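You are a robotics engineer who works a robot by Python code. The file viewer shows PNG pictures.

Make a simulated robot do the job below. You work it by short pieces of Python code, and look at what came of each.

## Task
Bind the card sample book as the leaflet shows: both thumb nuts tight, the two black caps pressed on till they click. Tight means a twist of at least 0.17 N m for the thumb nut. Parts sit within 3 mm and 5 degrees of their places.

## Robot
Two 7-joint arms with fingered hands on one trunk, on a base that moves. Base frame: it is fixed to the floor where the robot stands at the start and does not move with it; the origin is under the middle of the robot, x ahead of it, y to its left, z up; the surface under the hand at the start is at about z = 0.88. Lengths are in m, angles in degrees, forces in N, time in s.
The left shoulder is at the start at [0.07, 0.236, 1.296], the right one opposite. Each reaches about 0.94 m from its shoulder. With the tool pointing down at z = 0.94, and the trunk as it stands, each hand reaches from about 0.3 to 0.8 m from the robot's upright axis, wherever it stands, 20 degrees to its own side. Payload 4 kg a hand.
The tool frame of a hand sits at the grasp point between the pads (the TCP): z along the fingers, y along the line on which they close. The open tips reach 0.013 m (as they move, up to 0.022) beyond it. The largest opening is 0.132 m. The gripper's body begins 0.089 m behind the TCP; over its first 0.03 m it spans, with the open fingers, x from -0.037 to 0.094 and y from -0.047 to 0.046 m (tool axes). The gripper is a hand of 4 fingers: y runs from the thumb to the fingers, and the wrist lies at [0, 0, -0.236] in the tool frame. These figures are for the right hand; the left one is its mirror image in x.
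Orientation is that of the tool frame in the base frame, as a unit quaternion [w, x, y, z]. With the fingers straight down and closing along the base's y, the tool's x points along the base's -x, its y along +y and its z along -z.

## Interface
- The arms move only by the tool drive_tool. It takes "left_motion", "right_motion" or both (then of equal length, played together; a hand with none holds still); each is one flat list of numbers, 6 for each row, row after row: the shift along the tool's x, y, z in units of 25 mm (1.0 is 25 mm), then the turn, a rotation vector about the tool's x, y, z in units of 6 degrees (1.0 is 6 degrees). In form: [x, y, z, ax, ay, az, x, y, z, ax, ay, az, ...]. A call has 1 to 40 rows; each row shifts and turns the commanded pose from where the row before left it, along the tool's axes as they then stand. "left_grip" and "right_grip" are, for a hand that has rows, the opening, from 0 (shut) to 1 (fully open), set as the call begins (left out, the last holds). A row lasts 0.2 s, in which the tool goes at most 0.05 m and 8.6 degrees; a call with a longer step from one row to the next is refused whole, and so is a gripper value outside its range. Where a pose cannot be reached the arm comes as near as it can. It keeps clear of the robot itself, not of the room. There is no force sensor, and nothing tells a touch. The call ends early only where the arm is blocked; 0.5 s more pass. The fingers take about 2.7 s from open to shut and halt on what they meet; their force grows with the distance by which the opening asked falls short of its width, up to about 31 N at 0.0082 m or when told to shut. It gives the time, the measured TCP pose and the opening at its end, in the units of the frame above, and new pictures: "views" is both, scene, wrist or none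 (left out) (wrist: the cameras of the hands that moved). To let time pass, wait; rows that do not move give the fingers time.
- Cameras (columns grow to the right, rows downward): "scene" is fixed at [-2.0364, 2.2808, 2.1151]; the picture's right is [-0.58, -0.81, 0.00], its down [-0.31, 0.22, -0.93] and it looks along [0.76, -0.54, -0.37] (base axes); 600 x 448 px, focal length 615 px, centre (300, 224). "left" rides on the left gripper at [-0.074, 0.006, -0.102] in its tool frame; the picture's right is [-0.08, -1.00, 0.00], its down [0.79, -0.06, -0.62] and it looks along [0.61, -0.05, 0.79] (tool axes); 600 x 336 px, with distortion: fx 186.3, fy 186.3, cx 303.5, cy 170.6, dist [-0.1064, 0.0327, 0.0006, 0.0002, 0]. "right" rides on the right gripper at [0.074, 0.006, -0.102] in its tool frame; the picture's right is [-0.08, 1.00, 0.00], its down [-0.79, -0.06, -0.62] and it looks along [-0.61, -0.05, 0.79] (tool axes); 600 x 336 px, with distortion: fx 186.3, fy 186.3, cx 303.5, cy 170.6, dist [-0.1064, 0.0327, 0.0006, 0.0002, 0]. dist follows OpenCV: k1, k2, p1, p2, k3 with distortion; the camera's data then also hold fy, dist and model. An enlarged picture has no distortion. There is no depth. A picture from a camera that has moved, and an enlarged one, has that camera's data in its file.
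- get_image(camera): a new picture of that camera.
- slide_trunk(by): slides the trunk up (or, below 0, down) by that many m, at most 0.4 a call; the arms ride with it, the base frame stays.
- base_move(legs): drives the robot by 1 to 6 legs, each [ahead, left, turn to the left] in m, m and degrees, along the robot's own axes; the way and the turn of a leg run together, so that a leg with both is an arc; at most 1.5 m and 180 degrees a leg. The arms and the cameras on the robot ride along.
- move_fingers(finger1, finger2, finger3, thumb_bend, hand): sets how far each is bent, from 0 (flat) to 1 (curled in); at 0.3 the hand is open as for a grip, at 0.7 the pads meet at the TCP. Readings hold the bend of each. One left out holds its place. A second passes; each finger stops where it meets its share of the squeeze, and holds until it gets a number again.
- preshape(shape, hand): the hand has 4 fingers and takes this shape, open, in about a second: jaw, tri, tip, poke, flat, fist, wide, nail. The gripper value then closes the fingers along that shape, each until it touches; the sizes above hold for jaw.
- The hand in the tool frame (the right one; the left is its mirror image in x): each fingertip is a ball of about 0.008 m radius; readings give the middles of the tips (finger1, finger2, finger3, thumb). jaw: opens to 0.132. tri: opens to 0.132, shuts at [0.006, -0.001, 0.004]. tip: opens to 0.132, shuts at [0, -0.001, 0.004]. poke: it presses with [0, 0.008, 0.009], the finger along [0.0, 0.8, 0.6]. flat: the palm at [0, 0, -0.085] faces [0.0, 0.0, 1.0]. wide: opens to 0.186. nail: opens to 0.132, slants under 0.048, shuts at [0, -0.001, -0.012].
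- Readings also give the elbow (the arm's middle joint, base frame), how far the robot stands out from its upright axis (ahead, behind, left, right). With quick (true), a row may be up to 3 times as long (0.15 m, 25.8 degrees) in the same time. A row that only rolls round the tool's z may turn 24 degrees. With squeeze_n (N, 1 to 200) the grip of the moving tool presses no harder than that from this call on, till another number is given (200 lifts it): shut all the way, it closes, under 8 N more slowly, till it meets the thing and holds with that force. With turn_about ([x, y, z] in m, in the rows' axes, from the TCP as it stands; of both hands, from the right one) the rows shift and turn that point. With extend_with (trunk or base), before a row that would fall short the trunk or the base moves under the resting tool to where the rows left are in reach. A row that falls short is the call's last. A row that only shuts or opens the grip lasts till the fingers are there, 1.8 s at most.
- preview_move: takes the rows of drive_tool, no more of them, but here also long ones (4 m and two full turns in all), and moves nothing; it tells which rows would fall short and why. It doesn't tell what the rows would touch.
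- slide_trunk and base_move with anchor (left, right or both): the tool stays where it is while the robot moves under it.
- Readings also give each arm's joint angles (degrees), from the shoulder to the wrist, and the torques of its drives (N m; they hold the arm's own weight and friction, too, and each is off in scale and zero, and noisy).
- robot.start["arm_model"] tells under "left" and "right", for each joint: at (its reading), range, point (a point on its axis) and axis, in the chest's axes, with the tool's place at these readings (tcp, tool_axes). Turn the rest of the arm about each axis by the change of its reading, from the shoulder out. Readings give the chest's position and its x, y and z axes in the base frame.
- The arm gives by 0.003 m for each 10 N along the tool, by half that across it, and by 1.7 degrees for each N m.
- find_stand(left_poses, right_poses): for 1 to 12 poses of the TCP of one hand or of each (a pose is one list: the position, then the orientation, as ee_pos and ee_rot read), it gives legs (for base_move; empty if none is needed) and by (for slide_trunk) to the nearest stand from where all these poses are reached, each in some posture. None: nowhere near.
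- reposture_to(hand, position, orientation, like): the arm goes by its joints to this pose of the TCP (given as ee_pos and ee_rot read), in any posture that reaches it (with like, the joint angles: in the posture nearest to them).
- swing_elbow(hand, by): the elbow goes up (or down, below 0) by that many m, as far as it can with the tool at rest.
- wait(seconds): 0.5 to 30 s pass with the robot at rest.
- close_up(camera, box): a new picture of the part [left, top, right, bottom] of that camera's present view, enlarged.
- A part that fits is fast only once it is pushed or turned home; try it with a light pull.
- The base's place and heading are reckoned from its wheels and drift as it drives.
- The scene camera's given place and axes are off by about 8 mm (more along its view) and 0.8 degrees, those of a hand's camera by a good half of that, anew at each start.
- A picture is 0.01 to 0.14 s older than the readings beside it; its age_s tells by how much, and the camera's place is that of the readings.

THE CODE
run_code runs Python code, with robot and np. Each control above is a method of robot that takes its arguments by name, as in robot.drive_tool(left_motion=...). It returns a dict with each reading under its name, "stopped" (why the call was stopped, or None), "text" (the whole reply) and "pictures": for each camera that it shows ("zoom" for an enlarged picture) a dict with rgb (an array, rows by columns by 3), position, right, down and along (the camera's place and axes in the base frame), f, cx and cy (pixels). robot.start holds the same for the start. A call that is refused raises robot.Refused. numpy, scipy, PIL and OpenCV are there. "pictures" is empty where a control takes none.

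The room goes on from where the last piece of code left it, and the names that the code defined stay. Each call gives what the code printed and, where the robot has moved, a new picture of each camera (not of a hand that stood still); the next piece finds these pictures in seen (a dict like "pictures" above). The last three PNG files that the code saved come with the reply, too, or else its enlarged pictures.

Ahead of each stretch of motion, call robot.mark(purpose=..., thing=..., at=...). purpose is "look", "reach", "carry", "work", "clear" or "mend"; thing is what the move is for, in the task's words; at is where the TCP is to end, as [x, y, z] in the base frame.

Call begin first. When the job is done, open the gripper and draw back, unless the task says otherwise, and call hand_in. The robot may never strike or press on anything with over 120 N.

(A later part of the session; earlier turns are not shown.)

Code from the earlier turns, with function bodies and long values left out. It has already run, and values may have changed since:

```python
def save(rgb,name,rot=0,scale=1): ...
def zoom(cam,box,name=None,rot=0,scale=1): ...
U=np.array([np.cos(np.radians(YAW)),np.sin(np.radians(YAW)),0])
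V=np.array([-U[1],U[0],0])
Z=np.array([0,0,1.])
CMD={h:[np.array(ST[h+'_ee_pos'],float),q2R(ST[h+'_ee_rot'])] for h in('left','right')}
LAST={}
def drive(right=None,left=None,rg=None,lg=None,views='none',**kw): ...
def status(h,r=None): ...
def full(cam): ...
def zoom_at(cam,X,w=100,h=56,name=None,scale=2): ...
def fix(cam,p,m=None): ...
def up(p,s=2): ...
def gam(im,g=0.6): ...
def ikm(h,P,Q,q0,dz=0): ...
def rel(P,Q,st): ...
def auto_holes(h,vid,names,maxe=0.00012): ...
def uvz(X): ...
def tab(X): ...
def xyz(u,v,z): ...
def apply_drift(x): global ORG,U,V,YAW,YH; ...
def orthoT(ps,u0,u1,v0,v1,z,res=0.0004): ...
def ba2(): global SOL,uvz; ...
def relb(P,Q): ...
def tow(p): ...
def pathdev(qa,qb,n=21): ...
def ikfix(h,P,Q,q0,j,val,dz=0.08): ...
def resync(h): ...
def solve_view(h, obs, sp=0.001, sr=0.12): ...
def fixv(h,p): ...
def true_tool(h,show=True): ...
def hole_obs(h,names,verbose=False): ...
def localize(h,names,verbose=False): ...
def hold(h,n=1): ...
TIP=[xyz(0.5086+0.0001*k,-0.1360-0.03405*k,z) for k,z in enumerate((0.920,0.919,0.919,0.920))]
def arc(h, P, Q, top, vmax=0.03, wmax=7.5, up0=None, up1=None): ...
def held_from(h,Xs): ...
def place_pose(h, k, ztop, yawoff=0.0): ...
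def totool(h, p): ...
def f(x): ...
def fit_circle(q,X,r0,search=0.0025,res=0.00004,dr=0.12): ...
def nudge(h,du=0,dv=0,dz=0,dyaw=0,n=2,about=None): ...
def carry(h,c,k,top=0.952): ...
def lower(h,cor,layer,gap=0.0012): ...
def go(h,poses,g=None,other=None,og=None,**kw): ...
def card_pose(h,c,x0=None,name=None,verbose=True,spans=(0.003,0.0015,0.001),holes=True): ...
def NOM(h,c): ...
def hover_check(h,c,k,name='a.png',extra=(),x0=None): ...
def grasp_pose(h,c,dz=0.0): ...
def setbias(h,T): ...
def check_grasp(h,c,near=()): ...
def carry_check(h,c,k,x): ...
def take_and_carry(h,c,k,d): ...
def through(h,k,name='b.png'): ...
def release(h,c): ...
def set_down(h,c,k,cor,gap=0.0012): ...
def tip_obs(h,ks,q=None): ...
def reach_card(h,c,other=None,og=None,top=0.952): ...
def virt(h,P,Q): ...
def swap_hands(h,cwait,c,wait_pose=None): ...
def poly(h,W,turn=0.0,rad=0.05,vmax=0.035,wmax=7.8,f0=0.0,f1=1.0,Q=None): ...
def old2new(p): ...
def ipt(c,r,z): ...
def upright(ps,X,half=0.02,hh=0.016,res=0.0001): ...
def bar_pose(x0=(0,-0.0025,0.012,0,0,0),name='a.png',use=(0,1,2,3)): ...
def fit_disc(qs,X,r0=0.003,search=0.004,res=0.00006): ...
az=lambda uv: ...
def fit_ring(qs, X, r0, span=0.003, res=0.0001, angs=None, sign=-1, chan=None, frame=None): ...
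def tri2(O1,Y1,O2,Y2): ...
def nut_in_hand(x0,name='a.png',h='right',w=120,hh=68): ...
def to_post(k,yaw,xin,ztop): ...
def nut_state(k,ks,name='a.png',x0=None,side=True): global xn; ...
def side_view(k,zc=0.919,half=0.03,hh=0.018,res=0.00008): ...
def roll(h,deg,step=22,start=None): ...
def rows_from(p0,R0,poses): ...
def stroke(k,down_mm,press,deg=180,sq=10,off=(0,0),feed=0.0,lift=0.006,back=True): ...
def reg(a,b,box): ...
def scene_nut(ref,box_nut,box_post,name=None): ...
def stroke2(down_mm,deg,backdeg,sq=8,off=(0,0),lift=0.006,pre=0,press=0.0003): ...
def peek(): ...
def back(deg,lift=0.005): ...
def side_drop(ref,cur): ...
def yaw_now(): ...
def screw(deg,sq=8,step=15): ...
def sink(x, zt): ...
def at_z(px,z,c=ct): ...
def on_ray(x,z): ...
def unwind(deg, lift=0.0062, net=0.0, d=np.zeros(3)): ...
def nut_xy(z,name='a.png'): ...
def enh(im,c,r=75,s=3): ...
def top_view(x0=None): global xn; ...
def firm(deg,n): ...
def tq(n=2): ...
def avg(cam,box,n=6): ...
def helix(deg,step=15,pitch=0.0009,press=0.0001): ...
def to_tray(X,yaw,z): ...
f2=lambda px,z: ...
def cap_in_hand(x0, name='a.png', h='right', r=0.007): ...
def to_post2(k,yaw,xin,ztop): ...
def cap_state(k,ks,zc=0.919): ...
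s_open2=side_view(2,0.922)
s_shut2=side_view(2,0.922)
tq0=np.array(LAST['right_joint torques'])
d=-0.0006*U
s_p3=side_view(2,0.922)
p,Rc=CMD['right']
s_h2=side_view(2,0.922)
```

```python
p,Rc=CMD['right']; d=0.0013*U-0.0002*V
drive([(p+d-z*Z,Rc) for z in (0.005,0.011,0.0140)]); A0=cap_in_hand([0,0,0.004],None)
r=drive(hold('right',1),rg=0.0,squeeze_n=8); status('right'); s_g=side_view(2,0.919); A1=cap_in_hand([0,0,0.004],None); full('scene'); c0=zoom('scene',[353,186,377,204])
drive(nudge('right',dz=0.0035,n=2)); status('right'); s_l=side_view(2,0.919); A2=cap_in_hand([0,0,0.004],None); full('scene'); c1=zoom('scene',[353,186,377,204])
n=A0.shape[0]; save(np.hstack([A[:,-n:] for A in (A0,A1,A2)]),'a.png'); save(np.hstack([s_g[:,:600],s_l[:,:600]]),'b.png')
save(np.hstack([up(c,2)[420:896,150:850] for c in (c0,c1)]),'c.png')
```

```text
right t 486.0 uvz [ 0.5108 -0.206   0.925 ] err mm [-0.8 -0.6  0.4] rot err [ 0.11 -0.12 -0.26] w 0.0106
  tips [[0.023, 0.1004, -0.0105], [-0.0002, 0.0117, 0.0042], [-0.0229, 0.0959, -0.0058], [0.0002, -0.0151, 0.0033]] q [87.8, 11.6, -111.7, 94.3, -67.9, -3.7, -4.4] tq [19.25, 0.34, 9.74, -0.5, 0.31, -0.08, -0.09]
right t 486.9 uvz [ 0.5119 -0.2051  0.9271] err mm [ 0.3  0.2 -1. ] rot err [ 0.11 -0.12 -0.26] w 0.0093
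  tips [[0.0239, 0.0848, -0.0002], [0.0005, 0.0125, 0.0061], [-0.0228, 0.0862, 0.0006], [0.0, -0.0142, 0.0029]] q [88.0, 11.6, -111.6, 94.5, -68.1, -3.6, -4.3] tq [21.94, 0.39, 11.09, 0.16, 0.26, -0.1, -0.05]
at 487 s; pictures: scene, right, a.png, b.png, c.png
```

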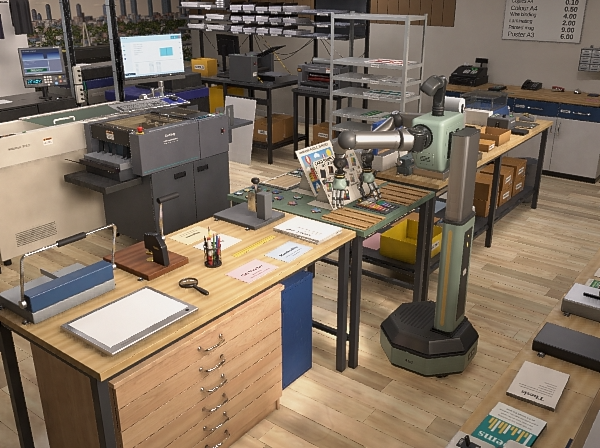

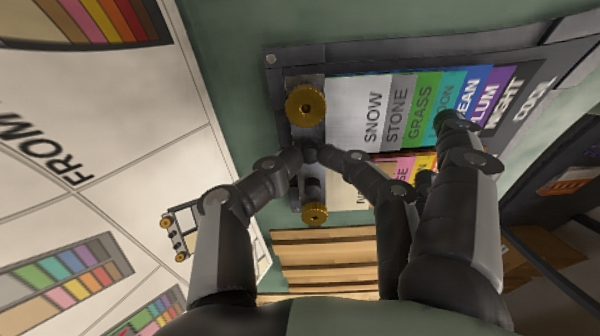

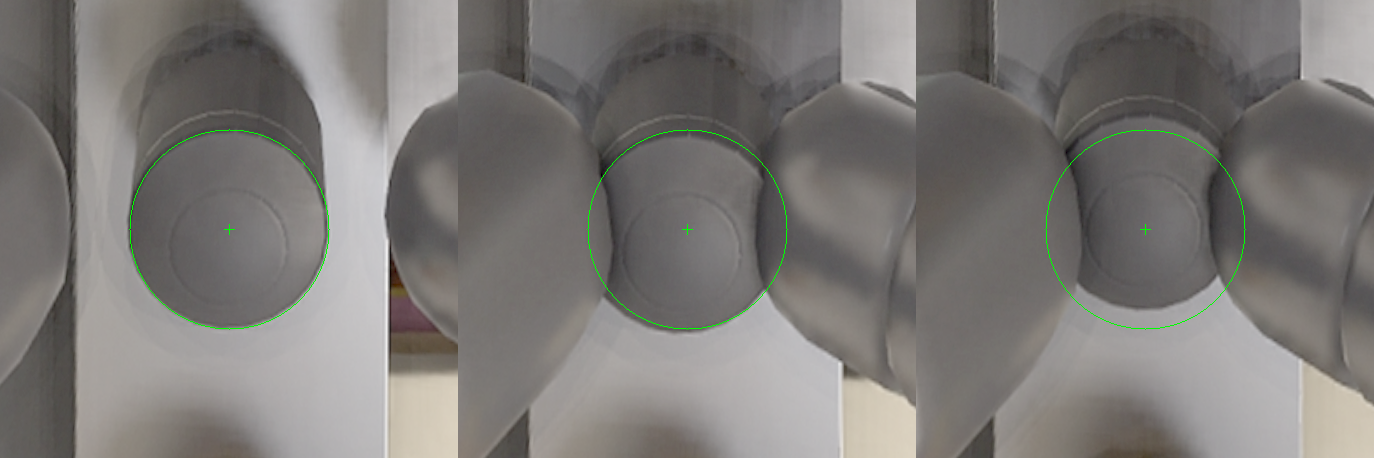

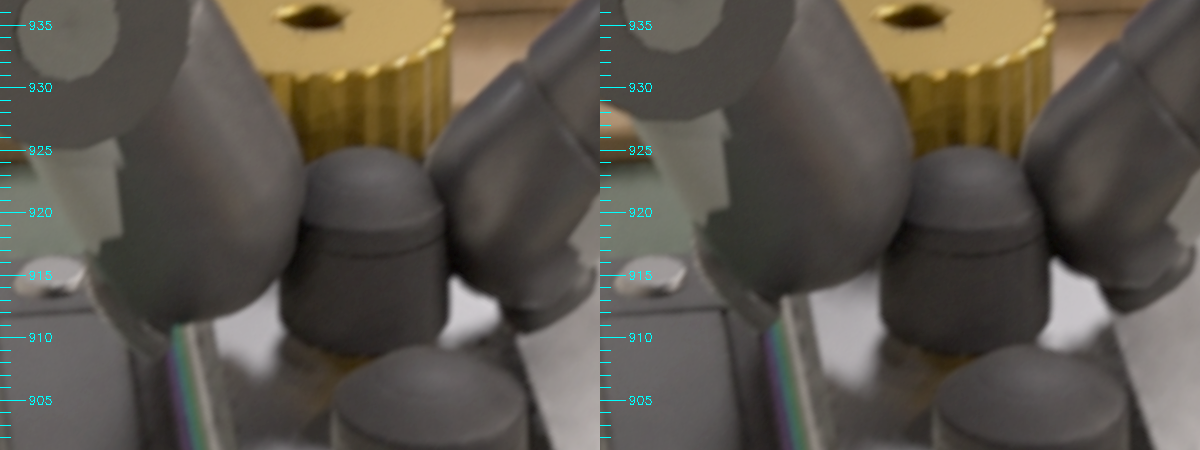

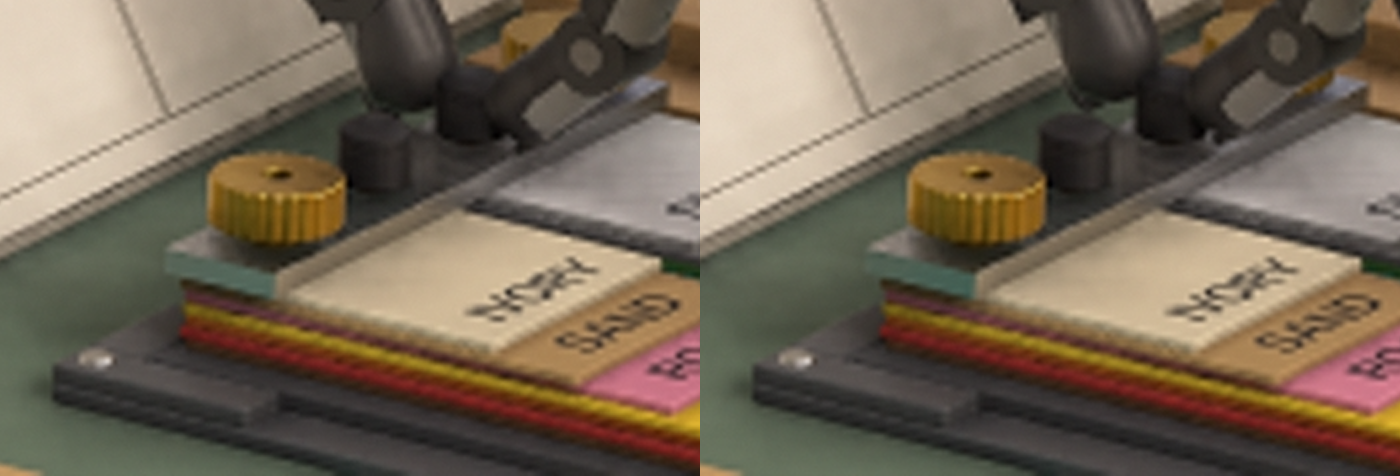

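```python
p,Rc=CMD['right']; E=xyz(0.44,-0.27,1.02)
robot.mark(purpose='clear',thing='card sample book',at=[float(v) for v in E])
rows=hold('right',1)+poly('right',[p+0.05*Z,E],rad=0.03,vmax=0.03)
drive(hold('right',1),rg=0.03/0.132); drive(rows[1:],rg=0.7,squeeze_n=200); status('right')
full('right'); full('scene'); zoom('scene',[353,188,397,218],'a.png',0,2)
qq=fix('right',zoom_at('right',xyz(0.44,-0.187,0.90),w=260,h=146)); save(gam(orthoT([qq],0.30,0.55,-0.29,-0.085,0.901,0.00025),0.8),'b.png')
full('left'); zoom('left',[400,130,560,260],'c.png',0,1.8)
```

```text
right t 490.8 uvz [ 0.4426 -0.2702  1.019 ] err mm [ 0.2 -0.3 -1. ] rot err [ 0.02 -0.19 -0.35] w 0.089
  tips [[0.0229, 0.1025, -0.0119], [0.0, 0.054, 0.0051], [-0.0232, 0.1017, -0.012], [0.0002, -0.0551, 0.0041]] q [102.6, 23.2, -113.3, 122.3, -68.4, 0.2, 10.1] tq [16.49, 0.03, 9.01, -0.69, 0.05, 0.11, -0.05]
at 491 s; pictures: scene, right, a.png, b.png, c.png
```

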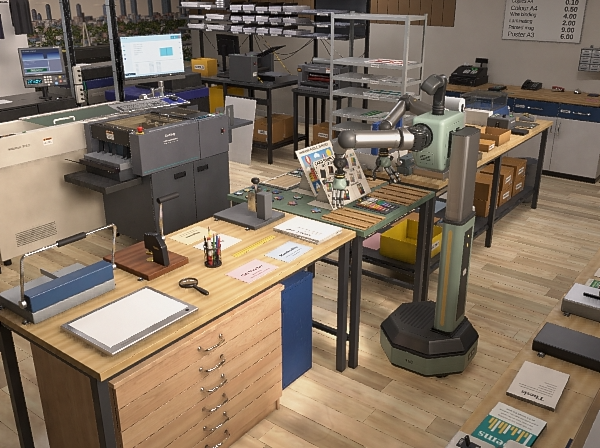

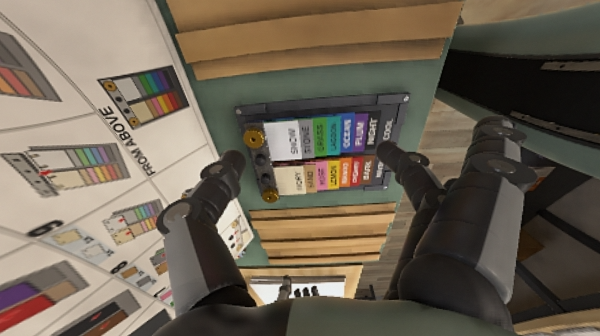

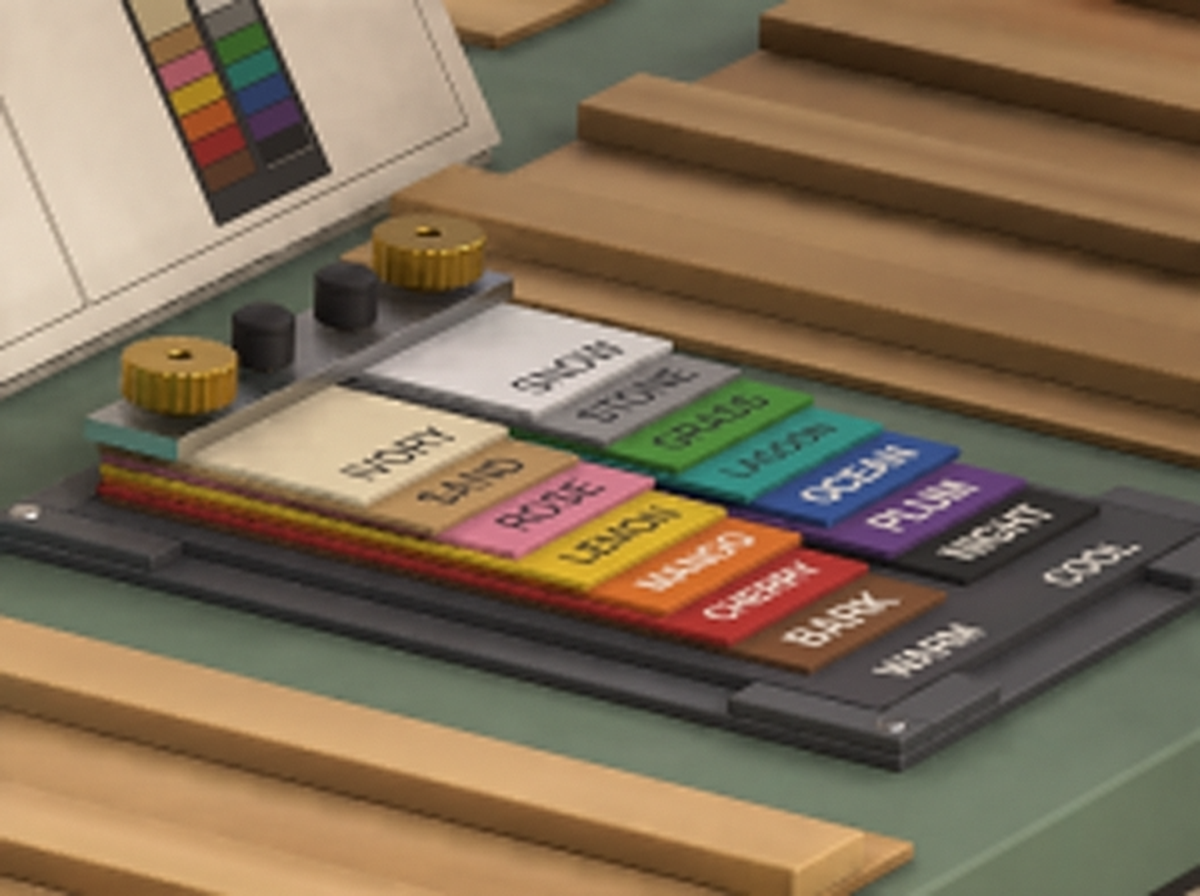

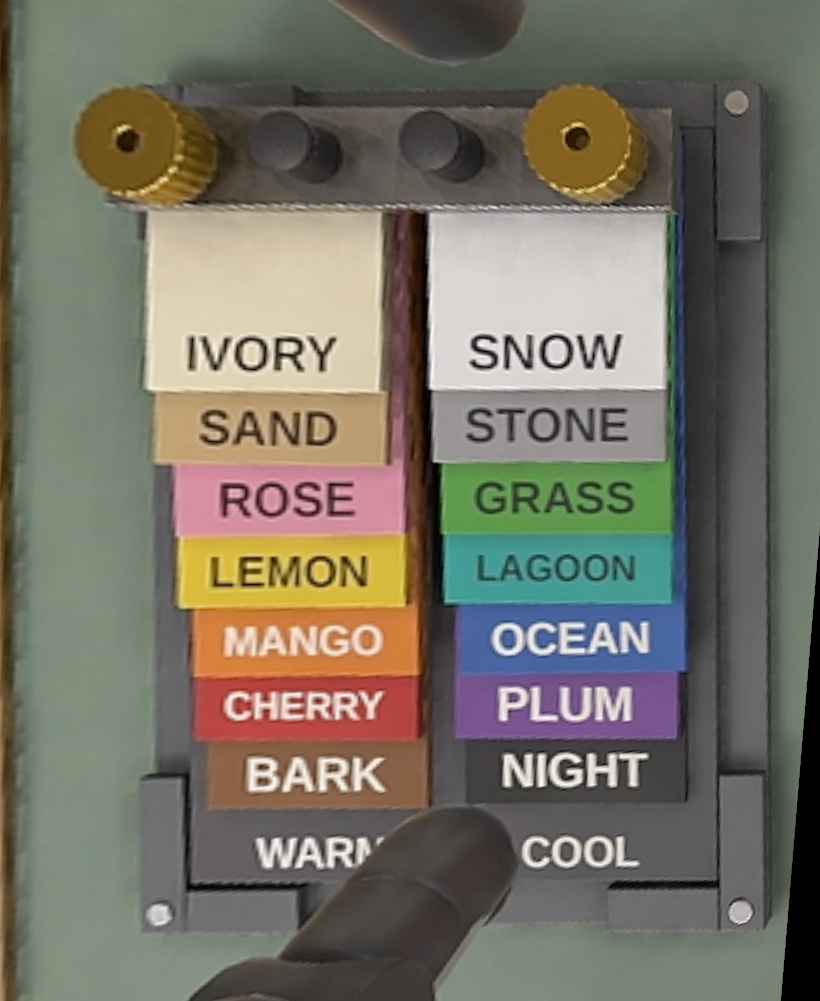

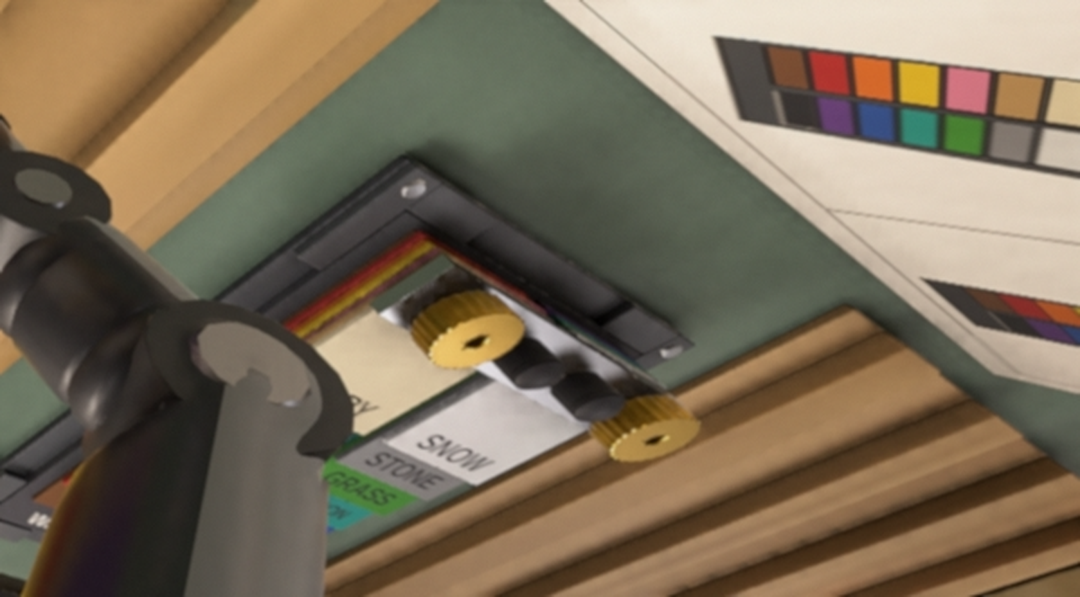

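Request:
hand_in()

```text
Handed in.
```

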